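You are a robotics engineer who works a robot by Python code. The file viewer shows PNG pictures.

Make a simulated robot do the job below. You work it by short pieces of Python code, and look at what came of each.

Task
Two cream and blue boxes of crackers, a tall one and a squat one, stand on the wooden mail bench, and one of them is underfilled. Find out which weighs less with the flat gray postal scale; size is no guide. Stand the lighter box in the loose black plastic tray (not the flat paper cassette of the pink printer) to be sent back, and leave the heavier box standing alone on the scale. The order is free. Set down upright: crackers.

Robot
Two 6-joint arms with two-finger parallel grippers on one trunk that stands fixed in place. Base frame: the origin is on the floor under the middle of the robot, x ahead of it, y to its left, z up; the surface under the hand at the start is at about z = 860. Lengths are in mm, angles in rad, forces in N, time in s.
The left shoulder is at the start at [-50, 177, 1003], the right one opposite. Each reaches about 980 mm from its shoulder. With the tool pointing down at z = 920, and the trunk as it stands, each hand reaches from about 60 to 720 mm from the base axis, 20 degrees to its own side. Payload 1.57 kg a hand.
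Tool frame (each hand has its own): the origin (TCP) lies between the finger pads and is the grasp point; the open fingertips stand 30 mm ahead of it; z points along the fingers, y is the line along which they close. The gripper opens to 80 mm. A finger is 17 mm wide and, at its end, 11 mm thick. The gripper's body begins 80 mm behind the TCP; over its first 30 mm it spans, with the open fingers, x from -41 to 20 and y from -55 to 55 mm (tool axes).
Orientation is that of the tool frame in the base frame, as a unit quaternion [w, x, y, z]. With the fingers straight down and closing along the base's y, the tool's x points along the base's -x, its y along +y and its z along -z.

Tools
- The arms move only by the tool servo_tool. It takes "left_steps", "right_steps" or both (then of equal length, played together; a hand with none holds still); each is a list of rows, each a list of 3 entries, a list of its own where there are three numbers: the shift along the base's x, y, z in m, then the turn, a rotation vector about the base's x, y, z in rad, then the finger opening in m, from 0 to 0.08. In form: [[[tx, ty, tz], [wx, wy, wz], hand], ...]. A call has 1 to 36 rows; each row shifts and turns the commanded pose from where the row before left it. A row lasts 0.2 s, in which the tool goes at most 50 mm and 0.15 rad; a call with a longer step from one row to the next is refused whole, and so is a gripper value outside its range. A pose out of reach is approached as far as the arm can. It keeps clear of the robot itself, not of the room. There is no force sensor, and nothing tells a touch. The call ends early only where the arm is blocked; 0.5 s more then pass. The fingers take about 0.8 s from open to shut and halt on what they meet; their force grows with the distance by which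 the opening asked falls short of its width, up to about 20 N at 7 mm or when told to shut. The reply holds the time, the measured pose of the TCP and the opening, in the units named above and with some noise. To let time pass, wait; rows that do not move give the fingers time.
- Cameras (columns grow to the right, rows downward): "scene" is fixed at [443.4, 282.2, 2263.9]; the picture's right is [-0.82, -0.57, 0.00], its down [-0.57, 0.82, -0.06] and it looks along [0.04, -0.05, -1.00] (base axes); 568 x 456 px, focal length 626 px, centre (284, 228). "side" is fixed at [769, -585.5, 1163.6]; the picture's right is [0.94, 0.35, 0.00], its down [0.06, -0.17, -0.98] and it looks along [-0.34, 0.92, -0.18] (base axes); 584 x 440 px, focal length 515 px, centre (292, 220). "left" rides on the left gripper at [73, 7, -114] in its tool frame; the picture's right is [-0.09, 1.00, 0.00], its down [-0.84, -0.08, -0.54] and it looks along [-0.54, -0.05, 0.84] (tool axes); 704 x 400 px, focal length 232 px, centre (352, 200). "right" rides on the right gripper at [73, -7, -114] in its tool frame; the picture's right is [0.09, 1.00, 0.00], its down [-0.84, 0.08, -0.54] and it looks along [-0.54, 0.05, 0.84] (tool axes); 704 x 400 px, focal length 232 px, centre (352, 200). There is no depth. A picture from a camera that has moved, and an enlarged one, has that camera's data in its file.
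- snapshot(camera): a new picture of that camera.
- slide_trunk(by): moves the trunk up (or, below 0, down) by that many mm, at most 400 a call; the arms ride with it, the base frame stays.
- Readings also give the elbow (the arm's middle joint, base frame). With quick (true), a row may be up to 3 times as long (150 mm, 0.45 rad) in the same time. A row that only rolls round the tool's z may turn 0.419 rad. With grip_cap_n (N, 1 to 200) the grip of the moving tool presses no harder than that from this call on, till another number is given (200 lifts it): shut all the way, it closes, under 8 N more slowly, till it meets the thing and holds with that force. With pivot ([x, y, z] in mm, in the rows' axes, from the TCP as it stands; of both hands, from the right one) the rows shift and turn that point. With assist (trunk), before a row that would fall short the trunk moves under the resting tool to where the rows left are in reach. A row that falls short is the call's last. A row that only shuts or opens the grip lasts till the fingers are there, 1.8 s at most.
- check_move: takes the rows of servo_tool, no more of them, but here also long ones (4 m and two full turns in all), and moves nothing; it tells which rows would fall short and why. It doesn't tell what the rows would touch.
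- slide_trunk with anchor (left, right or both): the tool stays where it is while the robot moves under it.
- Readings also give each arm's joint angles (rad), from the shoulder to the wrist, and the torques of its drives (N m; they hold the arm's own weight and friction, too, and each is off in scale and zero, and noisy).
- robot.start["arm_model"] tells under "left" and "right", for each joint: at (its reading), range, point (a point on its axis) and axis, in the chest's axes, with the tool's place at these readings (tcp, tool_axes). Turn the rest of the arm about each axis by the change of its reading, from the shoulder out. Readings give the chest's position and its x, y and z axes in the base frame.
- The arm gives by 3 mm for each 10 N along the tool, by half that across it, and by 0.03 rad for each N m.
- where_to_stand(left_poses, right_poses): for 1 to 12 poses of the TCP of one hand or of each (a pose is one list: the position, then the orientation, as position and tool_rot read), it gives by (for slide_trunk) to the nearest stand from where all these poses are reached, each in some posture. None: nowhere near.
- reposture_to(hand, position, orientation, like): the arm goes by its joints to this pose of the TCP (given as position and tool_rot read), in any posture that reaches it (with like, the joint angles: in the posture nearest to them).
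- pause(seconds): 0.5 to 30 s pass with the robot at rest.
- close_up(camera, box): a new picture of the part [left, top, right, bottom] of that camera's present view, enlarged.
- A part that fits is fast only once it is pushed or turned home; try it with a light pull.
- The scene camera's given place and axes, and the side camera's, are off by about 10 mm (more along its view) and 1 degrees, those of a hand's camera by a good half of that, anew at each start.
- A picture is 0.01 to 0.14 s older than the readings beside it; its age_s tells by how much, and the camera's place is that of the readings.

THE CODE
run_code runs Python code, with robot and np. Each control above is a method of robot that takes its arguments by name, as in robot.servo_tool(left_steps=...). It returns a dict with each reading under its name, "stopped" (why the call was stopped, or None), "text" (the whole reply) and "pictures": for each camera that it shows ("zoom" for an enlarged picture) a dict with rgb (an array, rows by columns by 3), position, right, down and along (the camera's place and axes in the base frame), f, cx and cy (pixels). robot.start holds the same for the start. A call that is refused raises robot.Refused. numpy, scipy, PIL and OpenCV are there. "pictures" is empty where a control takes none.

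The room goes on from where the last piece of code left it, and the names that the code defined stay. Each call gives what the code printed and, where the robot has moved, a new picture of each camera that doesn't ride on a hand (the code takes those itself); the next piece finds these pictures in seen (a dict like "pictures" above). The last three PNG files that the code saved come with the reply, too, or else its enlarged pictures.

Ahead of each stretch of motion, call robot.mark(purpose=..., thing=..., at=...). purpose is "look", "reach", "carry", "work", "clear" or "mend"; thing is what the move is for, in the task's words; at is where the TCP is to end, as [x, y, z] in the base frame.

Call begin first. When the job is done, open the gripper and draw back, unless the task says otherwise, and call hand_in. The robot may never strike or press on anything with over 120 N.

Request:
begin()

```text
The code runs in /workdir/runs/start0.
clock: 0.0
left_position: [426.7, 382.6, 1160.7]
left_tool_rot: [0.001, -0.001, 1.0, 0.0]
left_gripper_width: 80.1
left_joint angles: [0.454, 0.204, 0.0, 1.243, 0.059, 1.45, -0.457]
left_joint torques: [0.75, -10.75, 1.38, -15.42, 0.05, 0.04, 0.04]
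left_elbow: [59.3, 208.0, 1328.1]
right_position: [500.4, 32.9, 1200.1]
right_tool_rot: [0.0, 0.0, 1.0, 0.0]
right_gripper_width: 80.2
right_joint angles: [-0.403, 0.571, 0.0, 0.897, -0.052, 1.449, 0.405]
right_joint torques: [-0.85, -14.67, 0.21, -7.58, -0.03, 0.08, 0.01]
right_elbow: [158.4, -104.3, 1265.2]
trunk travel left (down, up): [-284.0, 43.0]
chest position: [-79.6, 0.0, 1007.2]
chest axes: [[0.9911, 0.0004, -0.1329], [-0.0004, 1.0, 0.0], [0.1329, 0.0, 0.9911]]
at 0 s; pictures: scene, side
```

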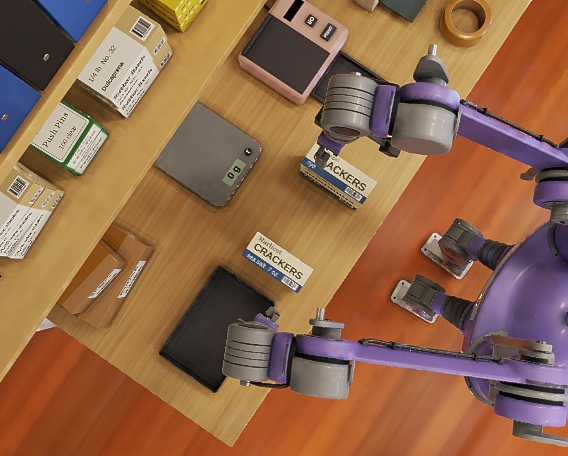

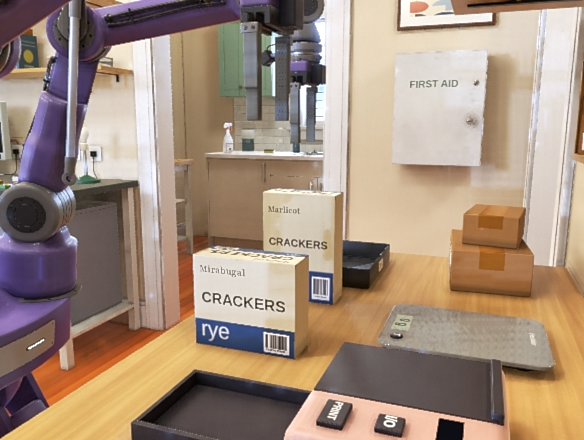

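```python
from PIL import Image
import json
print(robot.start.keys())
for k,v in robot.start['pictures'].items():
    print(k,{a:b for a,b in v.items() if a!='rgb'})
print(robot.start['arm_model'])
def save(p,name,s=1):
    im=Image.fromarray(np.asarray(p['rgb']).astype(np.uint8))
    if s!=1: im=im.resize((int(im.width*s),int(im.height*s)),Image.LANCZOS)
    im.save(name)
L0=robot.snapshot(camera='left')['pictures']['left']
R0=robot.snapshot(camera='right')['pictures']['right']
save(L0,'L0.png',2);save(R0,'R0.png',2)
for v in (L0,R0):print({a:b for a,b in v.items() if a!='rgb'})
save(robot.start['pictures']['scene'],'S0.png',2.5)
```

```text
dict_keys(['stopped', 'text', 'clock', 'left_position', 'left_tool_rot', 'left_gripper_width', 'left_joint angles', 'left_joint torques', 'left_elbow', 'right_position', 'right_tool_rot', 'right_gripper_width', 'right_joint angles', 'right_joint torques', 'right_elbow', 'trunk travel left (down, up)', 'chest position', 'chest axes', 'pictures', 'arm_model'])
scene {'position': array([ 443.4,  282.2, 2263.9]), 'right': array([-0.8193, -0.5733,  0.    ]), 'down': array([-0.5722,  0.8178, -0.0611]), 'along': array([ 0.035 , -0.05  , -0.9981]), 'f': 626.4, 'cx': 284.0, 'cy': 228.0, 'age_s': 0.047}
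right {'position': array([ 429.4,   25.3, 1313.9]), 'right': array([-9.350e-02,  9.956e-01,  2.000e-04]), 'down': array([0.8361, 0.0784, 0.5429]), 'along': array([ 0.5405,  0.0509, -0.8398]), 'f': 232.0, 'cx': 352.0, 'cy': 200.0, 'age_s': 0.045}
left {'position': array([ 353.5,  391. , 1276.1]), 'right': array([ 0.0918,  0.9957, -0.0015]), 'down': array([ 0.8365, -0.0763,  0.5427]), 'along': array([ 0.5403, -0.0511, -0.84  ]), 'f': 232.0, 'cx': 352.0, 'cy': 200.0, 'age_s': 0.028}
side {'position': array([ 769. , -585.5, 1163.6]), 'right': array([0.9368, 0.3498, 0.    ]), 'down': array([ 0.0637, -0.1707, -0.9833]), 'along': array([-0.3439,  0.9211, -0.1822]), 'f': 515.4, 'cx': 292.0, 'cy': 220.0, 'age_s': 0.047}
{'left': {'at': [0.45431, 0.2042, 0.0, 1.2432, 0.05864, 1.45089, -0.4571], 'range': [[-2.25147, 2.25147], [-0.90757, 1.46608], [0.0, 0.0], [0.48869, 2.9147], [-2.86234, 2.86234], [-2.00713, 2.00713], [-3.00197, 3.00197]], 'point': [[30.0, 176.6, -161.9], [30.0, 176.6, 0.0], [48.8, 185.7, 100.8], [92.5, 207.1, 336.1], [362.1, 338.7, 438.0], [451.9, 382.6, 438.0], [460.6, 382.6, 373.6]], 'axis': [[0.0, 0.0, 1.0], [0.0, 0.0, 0.0], [0.0, 0.0, 0.0], [0.0, 0.0, 0.0], [-0.8986, -0.4388, 0.0], [-0.4381, 0.897, -0.0586], [-0.1329, -0.0002, 0.9911]], 'slides': [False, False, False, False, False, False, False], 'tcp': [481.2, 382.7, 220.0], 'tool_axes': [[-0.9911, -0.0007, -0.1329], [-0.0007, 1.0, 0.0001], [0.1329, 0.0002, -0.9911]]}, 'right': {'at': [-0.40247, 0.57072, 0.0, 0.8978, -0.05253, 1.44793, 0.40527], 'range': [[-2.25147, 2.25147], [-0.90757, 1.46608], [0.0, 0.0], [0.48869, 2.9147], [-2.86234, 2.86234], [-2.00713, 2.00713], [-3.00197, 3.00197]], 'point': [[30.0, -176.6, -161.9], [30.0, -176.6, 0.0], [81.2, -154.8, 86.6], [200.6, -103.9, 288.8], [428.5, -6.9, 486.3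], [520.5, 32.3, 486.3], [529.2, 32.3, 421.9]], 'axis': [[0.0, 0.0, -1.0], [0.0, 0.0, 0.0], [0.0, 0.0, 0.0], [0.0, 0.0, 0.0], [0.9201, 0.3917, 0.0], [-0.3912, 0.9188, -0.0526], [0.1332, 0.0, -0.9911]], 'slides': [False, False, False, False, False, False, False], 'tcp': [549.8, 32.3, 268.2], 'tool_axes': [[-0.9911, -0.0004, -0.1332], [-0.0004, 1.0, -0.0001], [0.1332, 0.0, -0.9911]]}}
{'position': array([ 353.5,  391. , 1276.1]), 'right': array([ 0.0918,  0.9957, -0.0015]), 'down': array([ 0.8365, -0.0763,  0.5427]), 'along': array([ 0.5403, -0.0511, -0.84  ]), 'f': 232.0, 'cx': 352.0, 'cy': 200.0, 'age_s': 0.028}
{'position': array([ 429.4,   25.3, 1313.9]), 'right': array([-9.350e-02,  9.956e-01,  2.000e-04]), 'down': array([0.8361, 0.0784, 0.5429]), 'along': array([ 0.5405,  0.0509, -0.8398]), 'f': 232.0, 'cx': 352.0, 'cy': 200.0, 'age_s': 0.045}
at 0 s; pictures: L0.png, R0.png, S0.png
```

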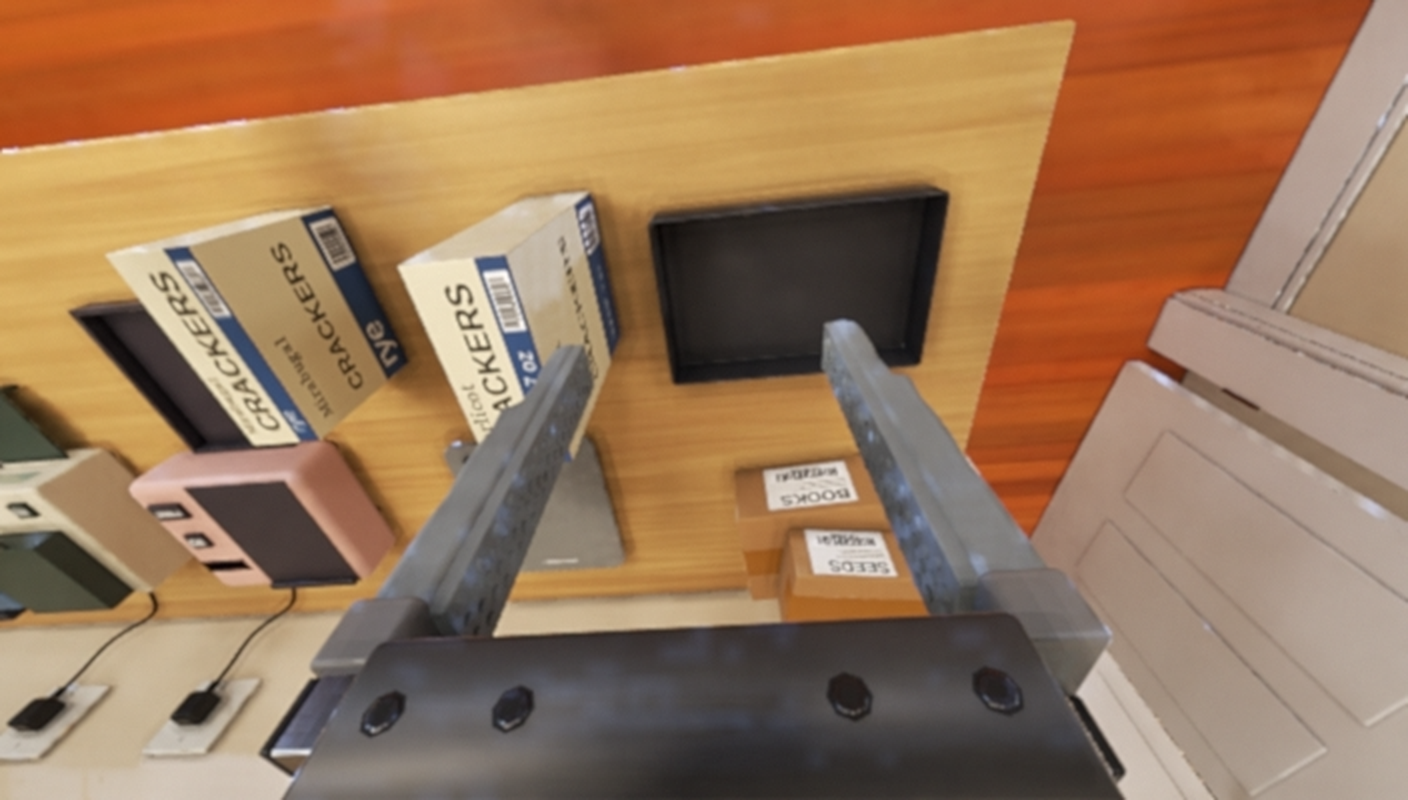

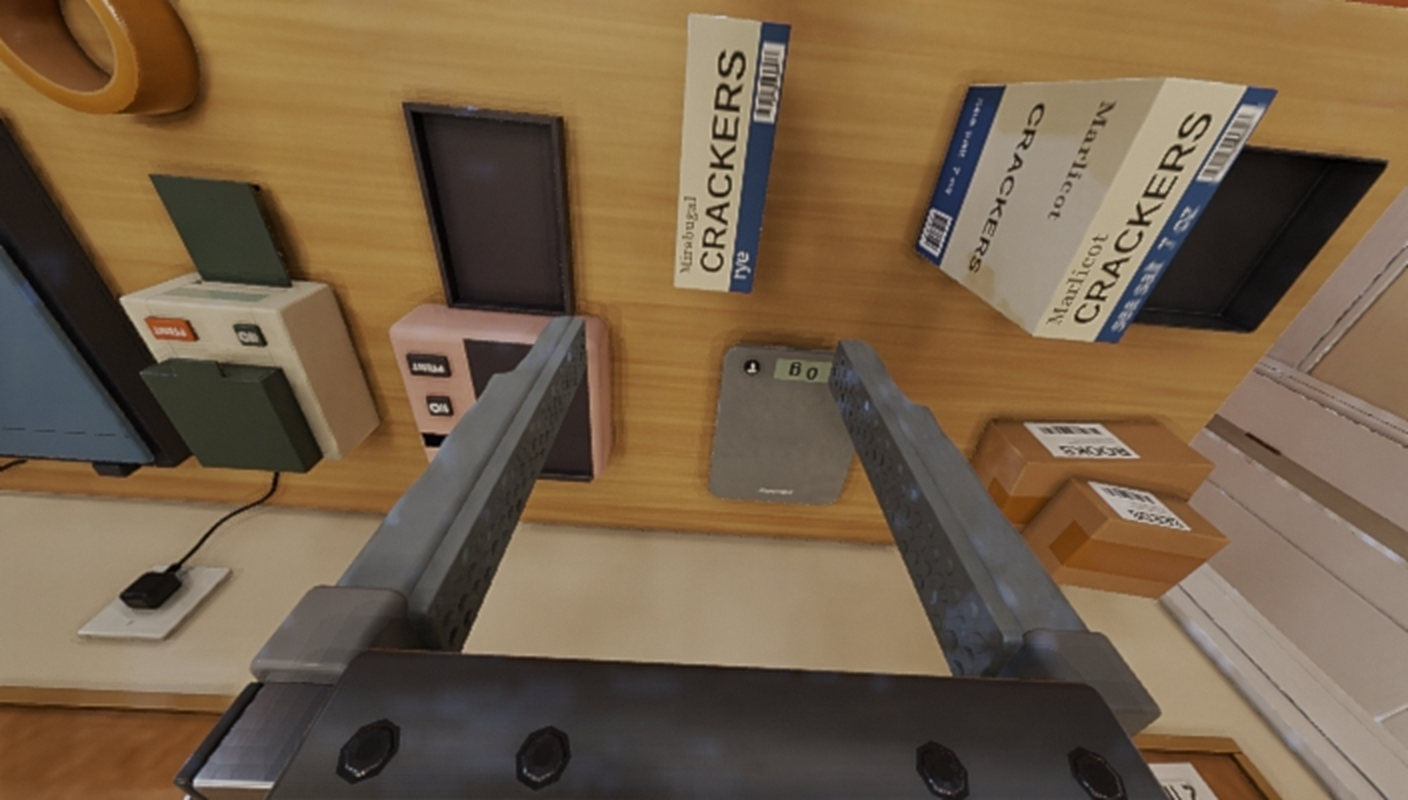

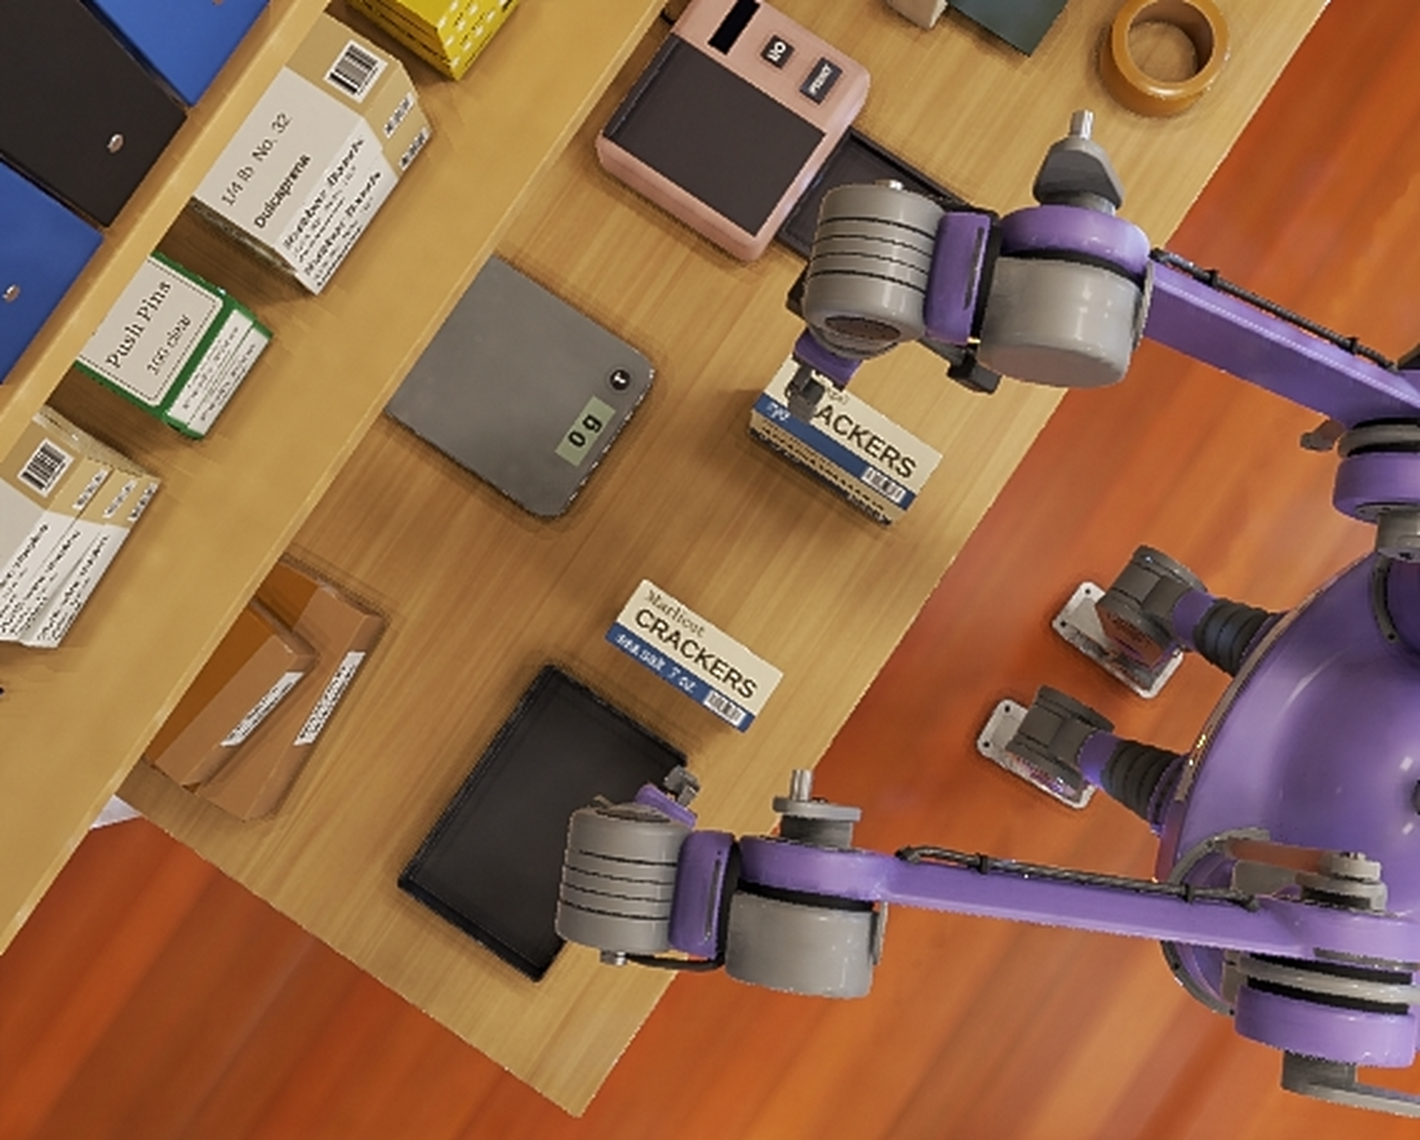

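```python
def cu(cam,box,name=None):
    r=robot.close_up(camera=cam,box=box)
    p=r['pictures']['zoom']
    print(cam,box,p['rgb'].shape,p['f'],p['cx'],p['cy'])
    if name: save(p,name)
    return p
Z1=cu('scene',[225,125,395,305],'z1.png')
Z2=cu('side',[180,170,400,370],'z2.png')
Z3=cu('scene',[135,90,275,220],'z3.png')
```

```text
scene [225, 125, 395, 305] (456, 568, 3) 1586.9 218.1 260.9
side [180, 170, 400, 370] (440, 584, 3) 1133.8 296.4 110.0
scene [135, 90, 275, 220] (456, 568, 3) 2197.3 561.1 484.1
at 0 s; pictures: z1.png, z2.png, z3.png
```

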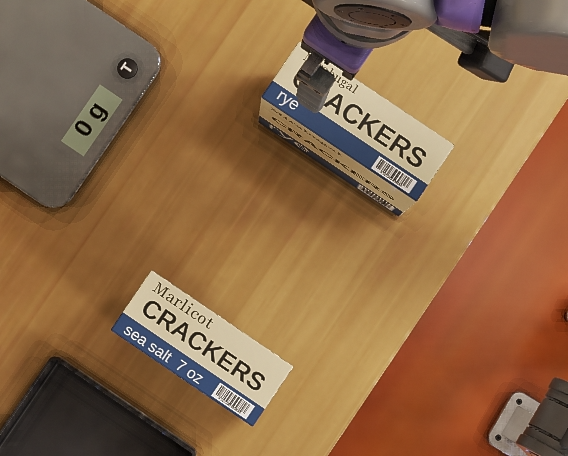

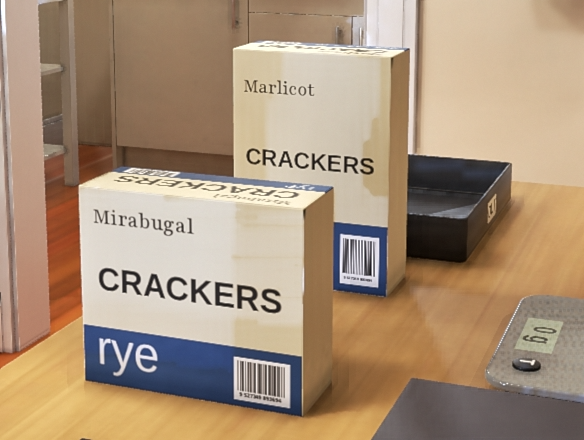

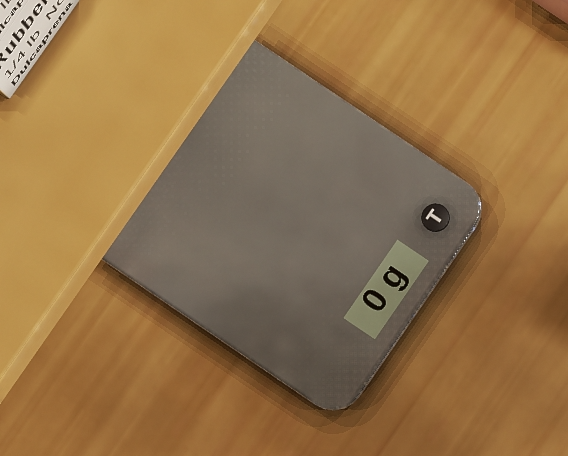

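```python
SC=robot.start['pictures']['scene'];SD=robot.start['pictures']['side']
def ray(p,u,v):
    d=np.array(p['along'])+np.array(p['right'])*(u-p['cx'])/p['f']+np.array(p['down'])*(v-p['cy'])/p['f']
    return np.array(p['position'],float),d/np.linalg.norm(d)
def onz(p,u,v,z):
    o,d=ray(p,u,v);return o+d*(z-o[2])/d[2]
def tri(*obs):
    A=np.zeros((3,3));b=np.zeros(3);R=[]
    for p,u,v in obs:
        o,d=ray(p,u,v);M=np.eye(3)-np.outer(d,d);A+=M;b+=M@o;R.append((M,o))
    x=np.linalg.solve(A,b)
    return x.round(1),[round(float(np.linalg.norm(M@(x-o))),1) for M,o in R]
def proj(p,X):
    d=np.array(X,float)-np.array(p['position']);z=d@np.array(p['along'])
    return np.array([p['cx']+p['f']*(d@np.array(p['right']))/z,p['cy']+p['f']*(d@np.array(p['down']))/z])
# tall top corners
print('tall')
print('near,-y',tri((Z1,293,367),(Z2,233,48),(R0,1166/2,77/2),(L0,398/2,266/2)))
print('far,-y',tri((Z1,152,270),(Z2,391,56),(R0,1034/2,335/2)))
print('far,+y',tri((Z1,111,329),(Z2,410,49),(R0,1119/2,343/2)))
print('near,+y',tri((Z1,254,427),(R0,1277/2,89/2),(L0,506/2,256/2)))
print('bottom far -y',tri((Z2,386,297),(R0,914/2,247/2)))
print('squat')
print('near,-y',tri((Z1,454,146),(Z2,79,186),(R0,689/2,14/2),(L0,107/2,254/2)))
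print('far,-y',tri((Z2,304,209),(R0,674/2,287/2),(L0,251/2,446/2)))
print('far,+y',tri((Z1,261,97),(Z2,334,187),(R0,751/2,293/2),(L0,319/2,440/2)))
print('near,+y',tri((Z1,416,202),(Z2,119,168),(R0,791/2,25/2),(L0,188/2,246/2)))
print('bottom near +y',tri((Z1,400,216),(L0,331/2,207/2)))
print('bottom far +y',tri((Z1,259,121),(L0,408/2,365/2),(Z2,332,385)))
print('tray')
print(tri((SC,552/2.5,664/2.5),(L0,674/2,383/2),(Z2,468,219)))
print(tri((SC,399/2.5,884/2.5),(L0,921/2,364/2),(Z2,511,163)))
print(tri((SC,540/2.5,981/2.5),(L0,948/2,192/2),(R0,1387/2,160/2)))
print(onz(L0,651/2,222/2,895))
print('scale')
print('T',tri((Z3,435,217),(Z2,526,364),(R0,752/2,367/2)))
print('disp',tri((Z3,386,289),(Z2,540,335),(R0,803/2,371/2)))
for uv in [(709,497),(838,505),(724,345)]: print(onz(R0,uv[0]/2,uv[1]/2,878))
for uv in [(262,42),(103,260),(490,192),(335,420)]: print(onz(Z3,*uv,878))
print('table corner',tri((SC,581/2.5,1117/2.5),(L0,1074/2,20/2)))
```

```text
tall
near,-y (array([ 400.6,  245.7, 1049.5]), [12.3, 4.6, 4.7, 10.6])
far,-y (array([ 531.1,  252.6, 1042.8]), [7.9, 3.6, 6.6])
far,+y (array([ 531.2,  309.1, 1042. ]), [7.8, 3.2, 5.9])
near,+y (array([ 398.8,  299.2, 1054.7]), [12.8, 6.6, 9.8])
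bottom far -y (array([532.9, 242.4, 852.4]), [2.9, 2.9])
squat
near,-y (array([392.2,  22.1, 986.8]), [12.3, 3.1, 8.7, 7.5])
far,-y (array([547.9,  14.1, 987.1]), [1.9, 3.0, 2.0])
far,+y (array([543.1,  78.1, 986.9]), [12.9, 4.5, 7.6, 7.1])
near,+y (array([391.4,  77.1, 986.5]), [12.4, 2.8, 7.2, 8.9])
bottom near +y (array([390.5,  92.3, 890.6]), [6.2, 6.2])
bottom far +y (array([543.5,  79.4, 856.6]), [12.4, 11.9, 7.1])
tray
(array([569.4, 351.1, 896.1]), [15.1, 11.1, 8.5])
(array([569.2, 582.3, 893.1]), [16.0, 12.7, 4.9])
(array([418.5, 579.2, 893.9]), [14.0, 13.9, 0.4])
[429.46966956 341.70421365 895.        ]
scale
T (array([664.1, 109.6, 868.4]), [10.9, 3.3, 10.1])
disp (array([664.3, 166.2, 866.7]), [11.1, 3.7, 9.9])
[858.08421373  72.1235161  878.        ]
[856.67414765 241.86361806 878.        ]
[640.25872195  66.04857413 878.        ]
[811.24435297  90.29525375 878.        ]
[812.5121905  262.80172836 878.        ]
[635.99788038  85.97987156 878.        ]
[632.57552306 261.52246228 878.        ]
table corner (array([316.3, 683. , 813.5]), [11.5, 11.5])
at 0 s; pictures: none, as the robot has not moved
```

```python
save(SD,'D0.png',2.5)
Z4=cu('side',[360,240,584,400],'z4.png')
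Z5=cu('side',[400,0,584,140],'z5.png')
```

```text
side [360, 240, 584, 400] (440, 584, 3) 1343.6 -177.3 -40.7
side [400, 0, 584, 140] (440, 584, 3) 1619.7 -333.7 691.4
at 0 s; pictures: D0.png, z4.png, z5.png
```

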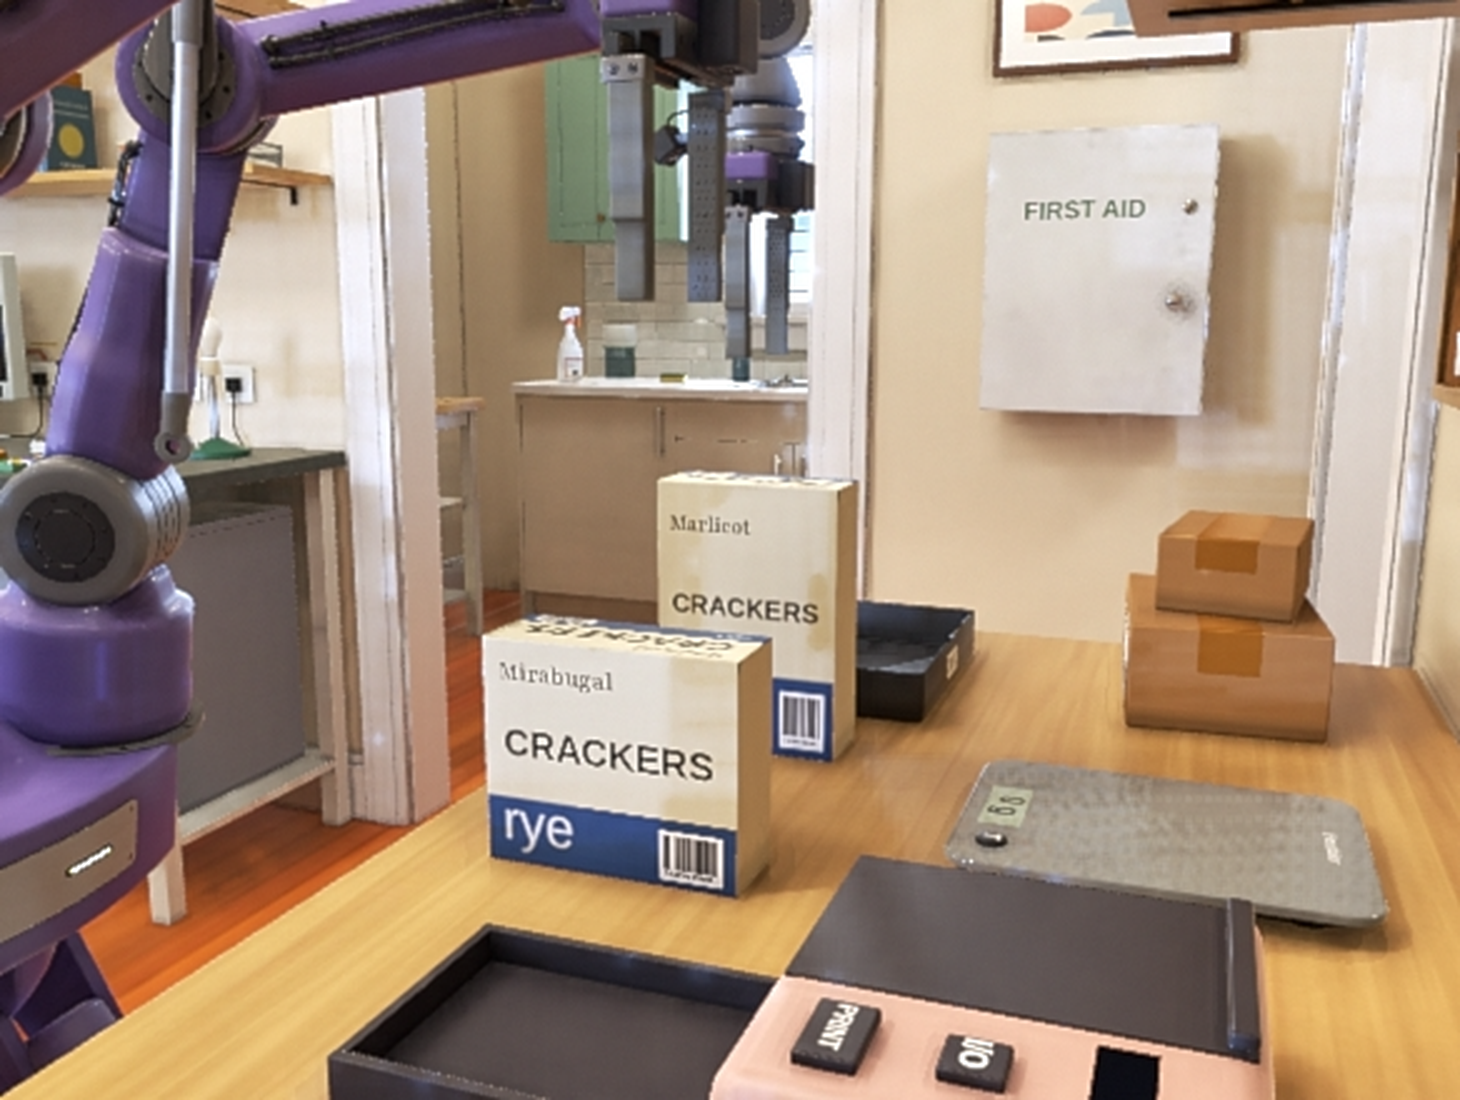

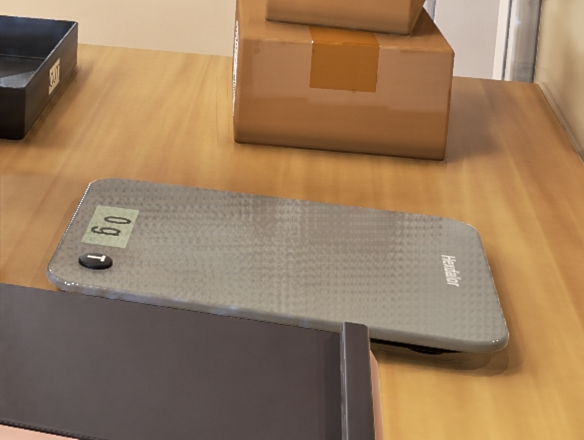

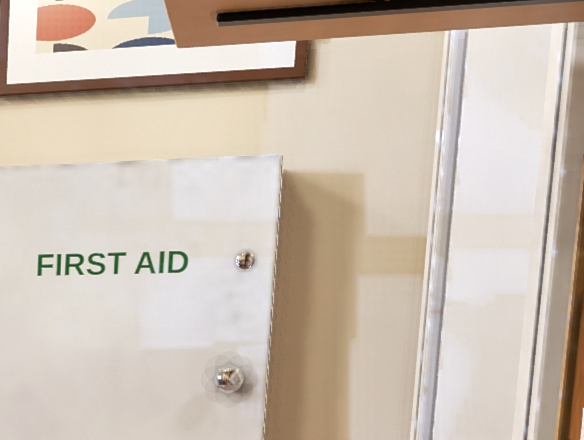

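```python
Z6=cu('side',[220,0,340,150],'z6.png')
Z7=cu('right',[320,0,660,200],'z7.png')
Z8=cu('left',[40,70,340,250],'z8.png')
```

```text
side [220, 0, 340, 150] (440, 584, 3) 1511.7 327.2 645.3
right [320, 0, 660, 200] (400, 704, 3) 464.0 76.0 400.0
left [40, 70, 340, 250] (400, 704, 3) 515.6 712.0 288.9
at 0 s; pictures: z6.png, z7.png, z8.png
```

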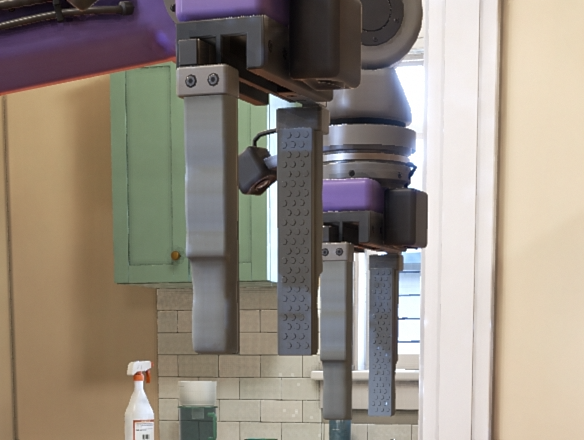

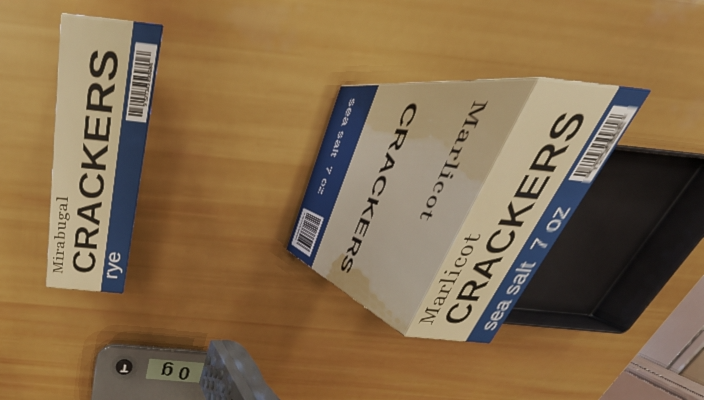

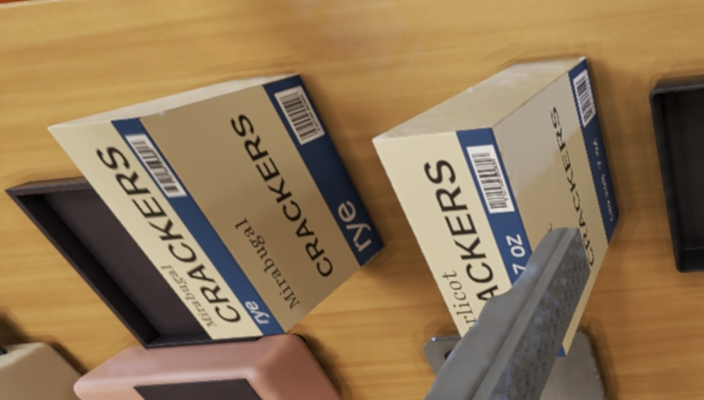

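```python
from scipy.spatial.transform import Rotation as Rot
from scipy.optimize import least_squares
def Rq(q): return Rot.from_quat([q[1],q[2],q[3],q[0]]).as_matrix()
st=robot.start
PL=np.array(st['left_position']);RL=Rq(st['left_tool_rot']);PR=np.array(st['right_position']);RR=Rq(st['right_tool_rot'])
for y in(-51,-40,40,51):
    print(y,'R',(proj(R0,PR+RR@[8.5,y,30])*2).round(),'L',(proj(L0,PL+RL@[8.5,y,30])*2).round())
for nm,P,R in(('R',PR,RR),('L',PL,RL)):
    for x,y in((8.5,40),(-8.5,40),(8.5,-51),(-8.5,-51),(-8.5,-40)):
        print(nm,x,y,proj(Z6,P+R@[x,y,30]).round())
Z9=cu('right',[260,140,450,200],'z9.png')
Z10=cu('left',[260,140,450,200],'z10.png')
```

```text
-51 R [555. 311.] L [551. 342.]
-40 R [588. 314.] L [582. 339.]
40 R [827. 335.] L [816. 319.]
51 R [859. 338.] L [849. 316.]
R 8.5 40 [264. 351.]
R -8.5 40 [298. 351.]
R 8.5 -51 [177. 349.]
R -8.5 -51 [215. 349.]
R -8.5 -40 [227. 349.]
L 8.5 40 [362. 413.]
L -8.5 40 [385. 413.]
L 8.5 -51 [315. 417.]
L -8.5 -51 [340. 418.]
L -8.5 -40 [346. 417.]
right [260, 140, 450, 200] (400, 704, 3) 859.7 340.9 311.2
left [260, 140, 450, 200] (400, 704, 3) 859.7 340.9 311.2
at 0 s; pictures: z9.png, z10.png
```

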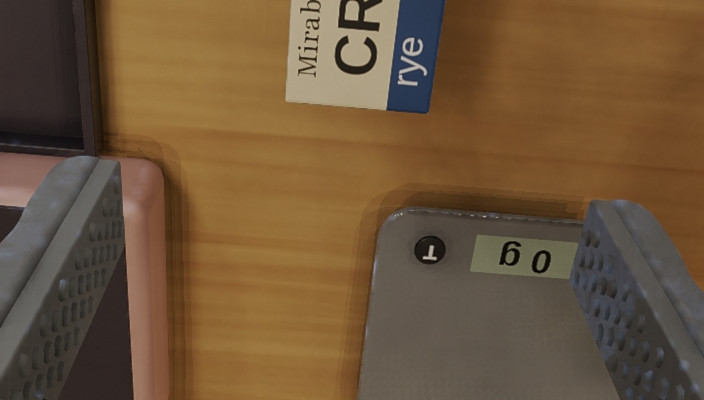

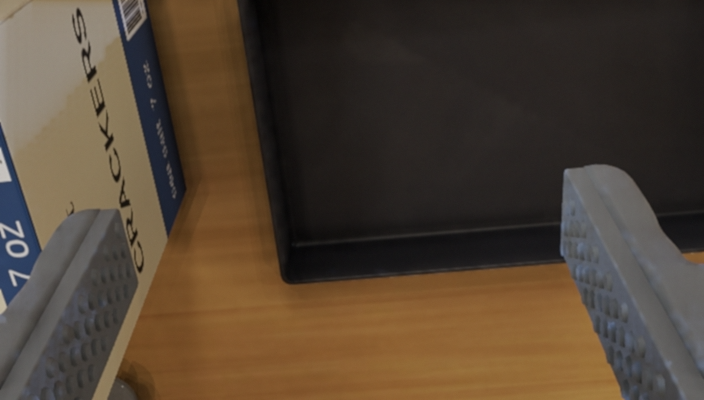

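```python
camof={id(SC):0,id(Z1):0,id(Z3):0,id(SD):1,id(Z2):1,id(Z4):1,id(Z5):1,id(Z6):1,id(L0):2,id(Z8):2,id(Z10):2,id(R0):3,id(Z7):3,id(Z9):3}
def corr(p,c):
    R=Rot.from_rotvec(c[3:6]).as_matrix()
    q=dict(p);q['position']=np.array(p['position'])+c[:3]
    for k in('right','down','along'):q[k]=R@np.array(p[k])
    return q
def boxpt(b,sx,sy,top,zt):
    cx,cy,yaw,l,w,h=b;c,s=np.cos(yaw),np.sin(yaw)
    return np.array([cx+c*sx*l/2-s*sy*w/2,cy+s*sx*l/2+c*sy*w/2,zt+top*h])
OB=[ # obj, sx, sy, top, pic,u,v
(0,-1,-1,1,Z1,293.5,367),(0,-1,-1,1,Z2,233,48),(0,-1,-1,1,Z7,538,77),(0,-1,-1,1,Z8,372,140),
(0,1,-1,1,Z1,152,270),(0,1,-1,1,Z2,391,56),(0,1,-1,1,Z7,406,336),
(0,1,1,1,Z1,111,329),(0,1,1,1,Z2,410,49),(0,1,1,1,Z7,491,343),
(0,-1,1,1,Z1,254,427),(0,-1,1,1,Z7,650,89),(0,-1,1,1,Z8,492,127),
(0,1,-1,0,Z2,386,297),(0,1,-1,0,Z7,286,249),(0,-1,-1,0,Z7,342,85),(0,-1,1,0,Z8,585,56),(0,1,1,0,Z8,619,215),(0,1,1,0,Z2,405,279),
(1,-1,-1,1,Z1,454,146),(1,-1,-1,1,Z2,79,186),(1,-1,-1,1,Z7,61,13),(1,-1,-1,1,Z8,48,127),
(1,1,-1,1,Z2,304,209),(1,1,-1,1,Z7,46,287),(1,1,-1,1,Z8,212,339),
(1,1,1,1,Z1,261,97),(1,1,1,1,Z2,334,187),(1,1,1,1,Z7,123,293),(1,1,1,1,Z8,285,333),
(1,-1,1,1,Z1,416,202),(1,-1,1,1,Z2,119,168),(1,-1,1,1,Z7,163,25),(1,-1,1,1,Z8,139,118),
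(1,-1,1,0,Z1,400,216),(1,-1,1,0,Z8,299,74),(1,1,1,0,Z1,259,121),(1,1,1,0,Z8,384,246),(1,1,1,0,Z2,332,385),(1,1,-1,0,Z2,302,417),(1,-1,-1,0,Z2,85,380),
(2,1,-1,1,SC,552/2.5,664/2.5),(2,1,-1,1,L0,674/2,384/2),(2,1,-1,1,Z2,468,219),
(2,1,1,1,SC,398/2.5,884/2.5),(2,1,1,1,L0,921/2,365/2),(2,1,1,1,Z2,512,163),
(2,-1,1,1,SC,540/2.5,982/2.5),(2,-1,1,1,L0,949/2,192/2),(2,-1,1,1,R0,1388/2,160/2),(2,-1,-1,1,L0,650/2,222/2),(2,1,-1,0,Z2,466,263)]
FP=[[(Z3,435,217),(Z2,526,362),(Z9,430,250)],[(Z3,399,240),(Z9,477,235)],[(Z3,428,261),(Z9,470,270)]]
FP=[FP[0]]
KN=[(PR+RR@[8.5,40,30],Z6,278,355),(PR+RR@[-8.5,40,30],Z6,311,355),(PL+RL@[8.5,40,30],Z6,368,415),(PL+RL@[-8.5,40,30],Z6,391,415),
(PR+RR@[8.5,-40,30],Z9,119,162),(PR+RR@[8.5,40,30],Z9,590,200),(PL+RL@[8.5,-40,30],Z10,119,209),(PL+RL@[8.5,40,30],Z10,565,169)]
def res(x):
    C=x[:24].reshape(4,6);B=x[24:42].reshape(3,6);zt=x[42];F=x[43:].reshape(-1,3);r=[]
    for i,(sp,sr) in enumerate([(10,.017),(10,.017),(5,.01),(5,.01)]):
        r+=list(C[i,:3]/sp)+list(C[i,3:]/sr)
    def e(p,X,u,v,s=1):
        sig=s*max(0.6*p['f']/[626.4,515.4,232,232][camof[id(p)]],1)*0.8
        return list((proj(corr(p,C[camof[id(p)]]),X)-[u,v])/sig)
    for o,sx,sy,t,p,u,v in OB:r+=e(p,boxpt(B[o],sx,sy,t,zt),u,v,2 if o==2 else 1)
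    for X,obs in zip(F,FP):
        for p,u,v in obs:r+=e(p,X,u,v)
    for X,p,u,v in KN:r+=e(p,X,u,v,1.5)
    r.append((zt-860)/5)
    return np.array(r)
x0=np.r_[np.zeros(24),465,277,0,132,55,190,468,48,0,155,58,127,495,462,0,150,235,36,860,664,110,875]
sol=least_squares(res,x0,loss='soft_l1',x_scale='jac');x=sol.x
np.set_printoptions(suppress=True,precision=3,linewidth=150)
C=x[:24].reshape(4,6);B=x[24:42].reshape(3,6);zt=x[42]
print(C);print(B,zt,x[43:]);r=res(x);print(np.sqrt((r**2).mean()),np.abs(r).max());print(r[24:].reshape(-1)[:-1].round(1))
cov=np.linalg.inv(sol.jac.T@sol.jac);print(np.sqrt(np.diag(cov))[24:])
def cc(p,i=None): return corr(p,C[camof[id(p)] if i is None else i])
```

```text
[[  3.835 -23.135 -15.983   0.001  -0.007  -0.014]
 [ -9.815   2.638   0.61    0.002  -0.004  -0.003]
 [ -0.69   -0.577  -1.737  -0.006   0.003  -0.006]
 [  1.188  -0.85   -9.006   0.002  -0.006  -0.006]]
[[469.432 260.542   0.004 129.012  54.115 189.302]
 [469.554  41.036  -0.003 149.071  54.174 128.871]
 [499.953 450.839   0.003 147.466 225.455  39.035]] 859.77842314779 [663.067  96.158 880.259]
0.7083995271787805 2.618248530633089
[-0.1 -0.7  0.2  0.6  1.  -0.1  0.3 -0.3 -0.2  0.6  0.5  0.9 -1.1 -0.3  0.4  0.9 -0.4 -0.6 -0.7 -0.6 -0.5 -0.8  1.  -0.1 -0.6  0.2  0.7  0.4  0.
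  0.3 -2.4  0.1  0.1  0.6  0.5  0.4 -0.6 -2.6  0.3 -0.3  0.   0.   0.6  0.3 -0.7 -0.  -0.4  0.3 -0.1 -0.4  0.9 -0.3  0.6 -0.1 -0.4  0.6 -0.7  0.3
  0.3  0.2  0.3 -0.4  2.6 -0.7  0.   0.2 -0.6 -0.3 -0.8  0.3 -0.1 -0.7 -0.3  0.3  0.6  0.7 -0.5 -2.6  0.4  0.5  0.1  0.4 -1.5  0.   0.4  0.5 -0.5
  0.3 -0.3 -0.1 -0.4  0.  -0.2  0.1 -0.2 -0.   0.  -0.3  0.2  0.2 -0.2  0.2 -0.3  0.4  0.6  0.3  0.1  0.1  0.1  0.7 -0.8 -1.1 -0.1 -1.1  0.1  0.1
  0.3  0.3  0.7  0.  -0.8 -0.2  2.  -0.3 -1.3  0.1]
[0.536 0.742 0.005 0.518 0.504 1.117 0.637 0.747 0.004 0.64  0.487 0.726 1.154 1.691 0.007 1.798 2.456 1.604 1.539 1.156 1.301 1.652]
at 0 s; pictures: none, as the robot has not moved
```

```python
for z in (878,):
    print('Z3',[onz(cc(Z3),*uv,z).round() for uv in [(262,42),(103,260),(490,192),(335,420),(399,240),(428,261),(377,339),(344,317),(435,217)]])
    print('R0',[onz(cc(R0),uv[0]/2,uv[1]/2,z).round() for uv in [(707,498),(838,506),(724,345)]])
    print('Z4',[onz(cc(Z4),*uv,z).round() for uv in [(91,178),(474,222),(512,350),(42,282),(96,206),(140,211),(126,247),(80,241),(95,259)]])
print(tri((cc(Z3),399,240),(cc(Z4),126,247),(cc(Z9),477,235)),tri((cc(Z3),428,261),(cc(Z4),80,241),(cc(Z9),472,236)))
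print(tri((cc(Z3),399,240),(cc(Z4),126,247),(cc(Z9),470,270)))
print(tri((cc(Z3),344,317),(cc(Z4),140,211)),tri((cc(Z3),377,339),(cc(Z4),96,206)))
# shelf
o,d=ray(cc(Z5),178,47)
for y in (500,600,700,800): print('shelf corner ray',(o+d*(y-o[1])/d[1]).round())
for z in (1300,1350,1400,1450,1500): print(z,onz(cc(SC),500/2.5,255/2.5,z).round(),onz(cc(SC),2/2.5,950/2.5,z).round())
print('wall',onz(cc(R0),700/2,533/2,860))
```

```text
Z3 [array([818.,  65., 878.]), array([822., 236., 878.]), array([644.,  63., 878.]), array([643., 237., 878.]), array([675., 121., 878.]), array([652., 122., 878.]), array([651., 180., 878.]), array([676., 181., 878.]), array([664.,  96., 878.])]
R0 [array([858.,  67., 878.]), array([858., 237., 878.]), array([641.,  64., 878.])]
Z4 [array([640., 227., 878.]), array([857., 231., 878.]), array([858.,  64., 878.]), array([642.,  61., 878.]), array([651., 179., 878.]), array([676., 180., 878.]), array([676., 123., 878.]), array([651., 122., 878.]), array([663., 100., 878.])]
(array([669.6, 123.5, 872. ]), [6.7, 7.9, 13.1]) (array([651.8, 120.1, 878.6]), [1.6, 0.6, 1.7])
(array([675.1, 121.1, 878.3]), [0.5, 1.0, 0.5])
(array([675.8, 180.5, 877.8]), [0.2, 0.2]) (array([650.6, 180.3, 877.6]), [0.1, 0.1])
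shelf corner ray [ 690.  500. 1372.]
shelf corner ray [ 683.  600. 1391.]
shelf corner ray [ 677.  700. 1410.]
shelf corner ray [ 671.  800. 1430.]
1300 [ 702.  124. 1300.] [ 709.  639. 1300.]
1350 [ 689.  131. 1350.] [ 695.  619. 1350.]
1400 [ 675.  138. 1400.] [ 681.  599. 1400.]
1450 [ 662.  145. 1450.] [ 668.  579. 1450.]
1500 [ 648.  152. 1500.] [ 654.  559. 1500.]
wall [945.099  64.683 860.   ]
at 0 s; pictures: none, as the robot has not moved
```

```python
Rdown=np.array([[-1,0,0],[0,1,0],[0,0,-1.]])
def Rt(tilt,yaw=0): return Rot.from_euler('z',yaw,degrees=True).as_matrix()@Rot.from_euler('y',-tilt,degrees=True).as_matrix()@Rdown
def q(R):
    a=Rot.from_matrix(R).as_quat();return [float(a[3]),float(a[0]),float(a[1]),float(a[2])]
print(Rt(25)[:,2])
def ws(hand,poses):
    try:
        r=robot.where_to_stand(**{hand+'_poses':[list(map(float,p))+q(R) for p,R in poses]});return r['text']
    except robot.Refused as e: return 'REF '+str(e)
for t in (0,15,25,35):
    print(t,'R scale',ws('right',[([470,41,962],Rt(t)),([765,149,980],Rt(t)),([765,149,1010],Rt(t))]))
    print(t,'L scale',ws('left',[([470,260,1022],Rt(t)),([760,149,1040],Rt(t)),([760,149,1070],Rt(t))]))
    for yw in (60,75,90):
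        print(t,yw,'R tray',ws('right',[([500,440,965],Rt(t,yw)),([500,440,1030],Rt(t,yw))]))
```

```text
[ 0.423  0.    -0.906]
0 R scale by: None
0 L scale by: None
0 60 R tray by: None
0 75 R tray by: None
0 90 R tray by: None
15 R scale by: None
15 L scale by: None
15 60 R tray by: None
15 75 R tray by: None
15 90 R tray by: None
25 R scale by: None
25 L scale by: None
25 60 R tray by: None
25 75 R tray by: None
25 90 R tray by: None
35 R scale by: None
35 L scale by: None
35 60 R tray by: None
35 75 R tray by: None
35 90 R tray by: None
at 0 s; pictures: scene, side
```

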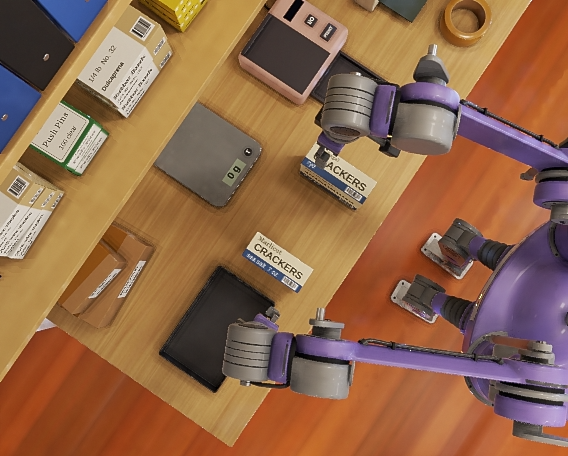

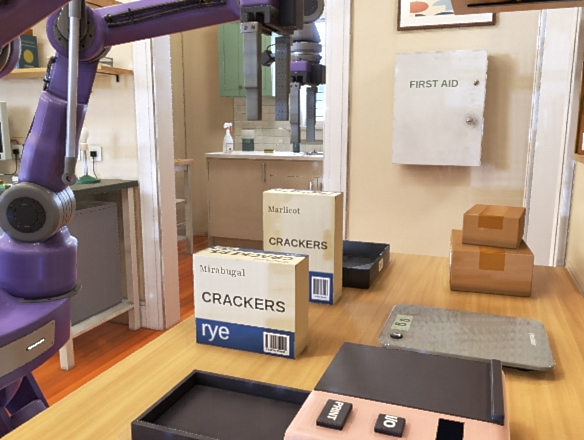

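```python
for t in (35,45,50,55,60):
    print(t,'Rgrasp',ws('right',[([465,41,962],Rt(t))]),'| Lgrasp',ws('left',[([465,260,1022],Rt(t))]),
      '| R scale',[ws('right',[([755,149,980],Rt(t,y)),([755,149,1005],Rt(t,y))]) for y in (0,10,20)],
      '| L scale',ws('left',[([755,149,1040],Rt(t)),([755,149,1065],Rt(t))]),
      '| R tray',[ws('right',[([500,440,965],Rt(t,y)),([500,440,1030],Rt(t,y))]) for y in (60,75,90)],
      '| L tray',[ws('left',[([500,450,1025],Rt(t,y)),([500,450,1090],Rt(t,y))]) for y in (45,60,90)])
```

```text
35 Rgrasp by: 0.0 | Lgrasp by: 0.0 | R scale ['by: None', 'by: None', 'by: None'] | L scale by: 0.0 | R tray ['by: None', 'by: None', 'by: None'] | L tray ['by: 0.0', 'by: 0.0', 'by: 0.0']
45 Rgrasp by: 0.0 | Lgrasp by: 0.0 | R scale ['by: None', 'by: None', 'by: None'] | L scale by: 0.0 | R tray ['by: None', 'by: None', 'by: None'] | L tray ['by: 0.0', 'by: 0.0', 'by: 0.0']
50 Rgrasp by: 0.0 | Lgrasp by: 0.0 | R scale ['by: None', 'by: 0.0', 'by: 0.0'] | L scale by: 0.0 | R tray ['by: None', 'by: None', 'by: None'] | L tray ['by: 0.0', 'by: 0.0', 'by: 0.0']
55 Rgrasp by: 0.0 | Lgrasp by: 0.0 | R scale ['by: 0.0', 'by: 0.0', 'by: 0.0'] | L scale by: 0.0 | R tray ['by: None', 'by: 0.0', 'by: 0.0'] | L tray ['by: 0.0', 'by: 0.0', 'by: 0.0']
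60 Rgrasp by: 0.0 | Lgrasp by: 0.0 | R scale ['by: 0.0', 'by: 0.0', 'by: 0.0'] | L scale by: 0.0 | R tray ['by: None', 'by: 0.0', 'by: 0.0'] | L tray ['by: 0.0', 'by: 0.0', 'by: 0.0']
at 0 s; pictures: scene, side
```

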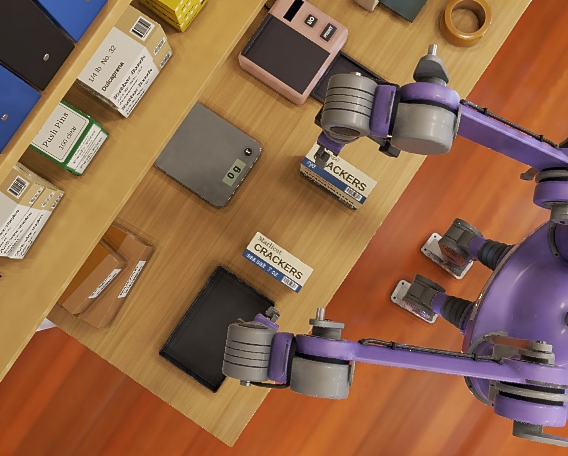

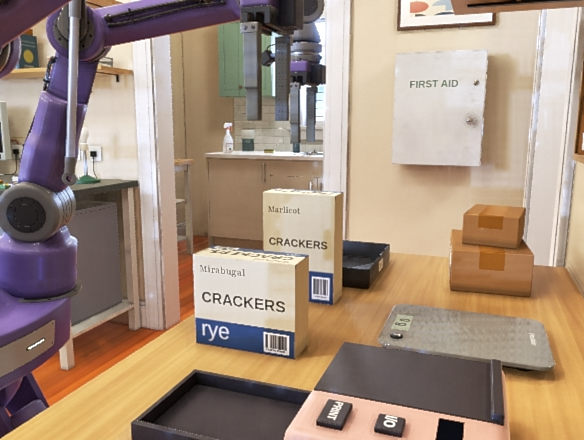

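```python
from scipy.spatial.transform import Slerp
cmd={'left':[PL.copy(),RL.copy(),0.08],'right':[PR.copy(),RR.copy(),0.08]}
def plan(start,wps,vmax=38,wmax=0.12,blend=25,vend=6,vstart=8,acc=11):
    """wps: list of (pos,R); polyline with rounded corners, eased speed. returns list of (pos,R)"""
    P=[np.array(start[0],float)]+[np.array(w[0],float) for w in wps];Rs=[start[1]]+[w[1] for w in wps]
    k=vmax/wmax
    seg=[max(np.linalg.norm(P[i+1]-P[i]),k*Rot.from_matrix(Rs[i+1]@Rs[i].T).magnitude(),1e-3) for i in range(len(wps))]
    S=np.r_[0,np.cumsum(seg)];T=S[-1]
    sl=Slerp(S,Rot.from_matrix(np.array(Rs)));P=np.array(P)
    def at(s):
        b=min(blend,s,T-s);ss=np.clip(s+np.linspace(-b,b,21),0,T)
        p=np.array([np.interp(ss,S,P[:,j]).mean() for j in range(3)])
        return p,sl(ss).mean().as_matrix()
    n=1
    while True:
        v=np.minimum(vmax,np.minimum(vstart+acc*np.arange(n),vend+acc*0.8*np.arange(n)[::-1]))
        if v.sum()>=T:break
        n+=1
    s=np.cumsum(v)*T/v.sum()
    return [at(min(a,T)) for a in s]
def rows(start,poses,g):
    out=[];p,R=start[0],start[1]
    gs=g if hasattr(g,'__len__') else [g]*len(poses)
    for (p2,R2),gg in zip(poses,gs):
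        out.append([list(map(float,(p2-p)/1000)),list(map(float,Rot.from_matrix(R2@R.T).as_rotvec())),float(gg)]);p,R=p2,R2
    return out
def report(r,h):
    e=Rot.from_matrix(Rq(r[h+'_tool_rot'])@cmd[h][1].T).as_rotvec()
    print(h,'t',r['clock'],'stopped',r['stopped'],'pos',r[h+'_position'],'err',(np.array(r[h+'_position'])-cmd[h][0]).round(1),'roterr',e.round(3),'w',r[h+'_gripper_width'])
    print('  q',r[h+'_joint angles'],'tq',r[h+'_joint torques'],'chest',r['chest position'])
def go(h,wps,g=None,**kw):
    global last
    g=cmd[h][2] if g is None else g
    ps=plan(cmd[h],wps,**kw);rw=rows(cmd[h],ps,g)
    last=robot.servo_tool(**{h+'_steps':rw});cmd[h]=[ps[-1][0],ps[-1][1],rw[-1][2]];report(last,h);return last
def grip(h,g,**kw):
    global last
    last=robot.servo_tool(**{h+'_steps':[[[0,0,0],[0,0,0],g]]},**kw);cmd[h][2]=g;report(last,h);return last
def chk(h,wps,**kw):
    ps=plan(cmd[h],wps,**kw);print(len(ps),'rows');print(robot.check_move(**{h+'_steps':rows(cmd[h],ps,cmd[h][2])})['text'])
TR=58;TL=45
chk('right',[([435,41,1040],Rt(TR)),([455,41,960],Rt(TR)),([455,41,1010],Rt(TR)),([750,149,1010],Rt(TR)),([750,149,977],Rt(TR))],vmax=45,wmax=.14,acc=30)
chk('right',[([540,0,1020],Rt(TR)),([520,250,1030],Rt(TR,45)),([497,435,1030],Rt(TR,80)),([497,435,963],Rt(TR,80))],vmax=48,wmax=.145,acc=40)
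chk('left',[([440,260,1100],Rt(TL)),([462,260,1020],Rt(TL)),([462,260,1070],Rt(TL)),([750,149,1070],Rt(TL)),([750,149,1038],Rt(TL))],vmax=45,wmax=.14,acc=30)
print('printer',[onz(cc(SC),u/2.5,v/2.5,z).round() for u,v,z in[(750,250,930),(597,150,930),(870,85,930)]],tri((cc(SD),860/2.5,856/2.5),(cc(R0),586/2,343/2),(cc(SC),755/2.5,233/2.5)))
```

```text
21 rows
every row is in reach
20 rows
every row is in reach
19 rows
every row is in reach
printer [array([627., -52., 930.]), array([785., -51., 930.]), array([ 623., -229.,  930.])] (array([629. , -65.5, 928.8]), [1.5, 4.2, 3.5])
at 0 s; pictures: scene, side
```

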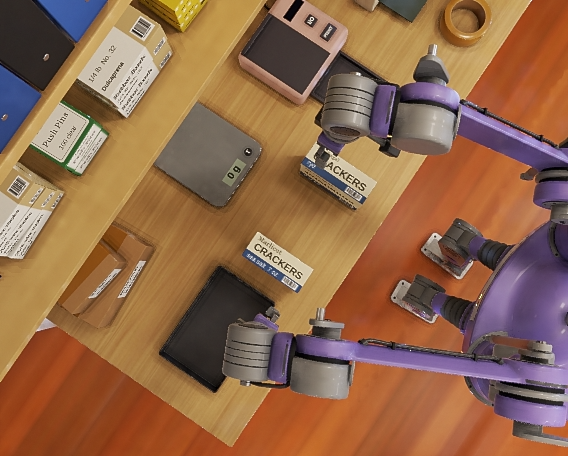

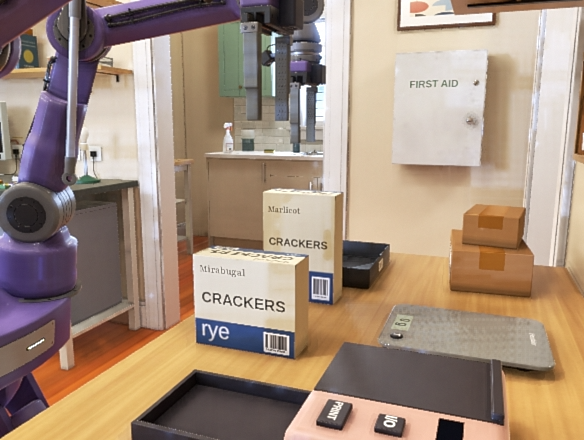

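```python
from PIL import ImageDraw
robot.mark(purpose='reach',thing='squat box of crackers',at=[455,41,960])
go('right',[([445,41,1025],Rt(TR))])
def handpic(h):
    r=robot.snapshot(camera=h);p=r['pictures'][h]
    i=2 if h=='left' else 3
    Rn=Rq(r[h+'_tool_rot']);R0_=RL if h=='left' else RR
    M=Rn@R0_.T
    return corr(p,np.r_[M@C[i,:3],M@C[i,3:]])
def overlay(p,boxes,name,s=2):
    im=Image.fromarray(np.asarray(p['rgb']).astype(np.uint8));im=im.resize((im.width*s,im.height*s),Image.LANCZOS);d=ImageDraw.Draw(im)
    for b,z in boxes:
        for sx in(-1,1):
            for sy in(-1,1):
                for t in(0,1):
                    u,v=proj(p,boxpt(b,sx,sy,t,z))*s;d.ellipse([u-3,v-3,u+3,v+3],outline=(255,0,0),width=2)
    im.save(name)
R1=handpic('right');overlay(R1,[(B[0],zt),(B[1],zt)],'R1.png')
```

```text
right t 2.9 stopped None pos [447.0, 40.9, 1024.0] err [ 2.  -0.1 -1. ] roterr [ 0.001 -0.003 -0.002] w 80.2
  q [-0.646, -0.03, 0.0, 2.119, -0.927, 0.756, 1.073] tq [-0.36, -6.94, 0.11, -7.49, -0.66, -0.26, -0.01] chest [-79.6, 0.0, 1007.2]
Traceback (most recent call last):
  File "code12", line 19, in <module>
    R1=handpic('right');overlay(R1,[(B[0],zt),(B[1],zt)],'R1.png')
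  File "code12", line 8, in handpic
    Rn=Rq(r[h+'_tool_rot']);R0_=RL if h=='left' else RR
          ~^^^^^^^^^^^^^^^
KeyError: 'right_tool_rot'
at 3 s; pictures: scene, side
```

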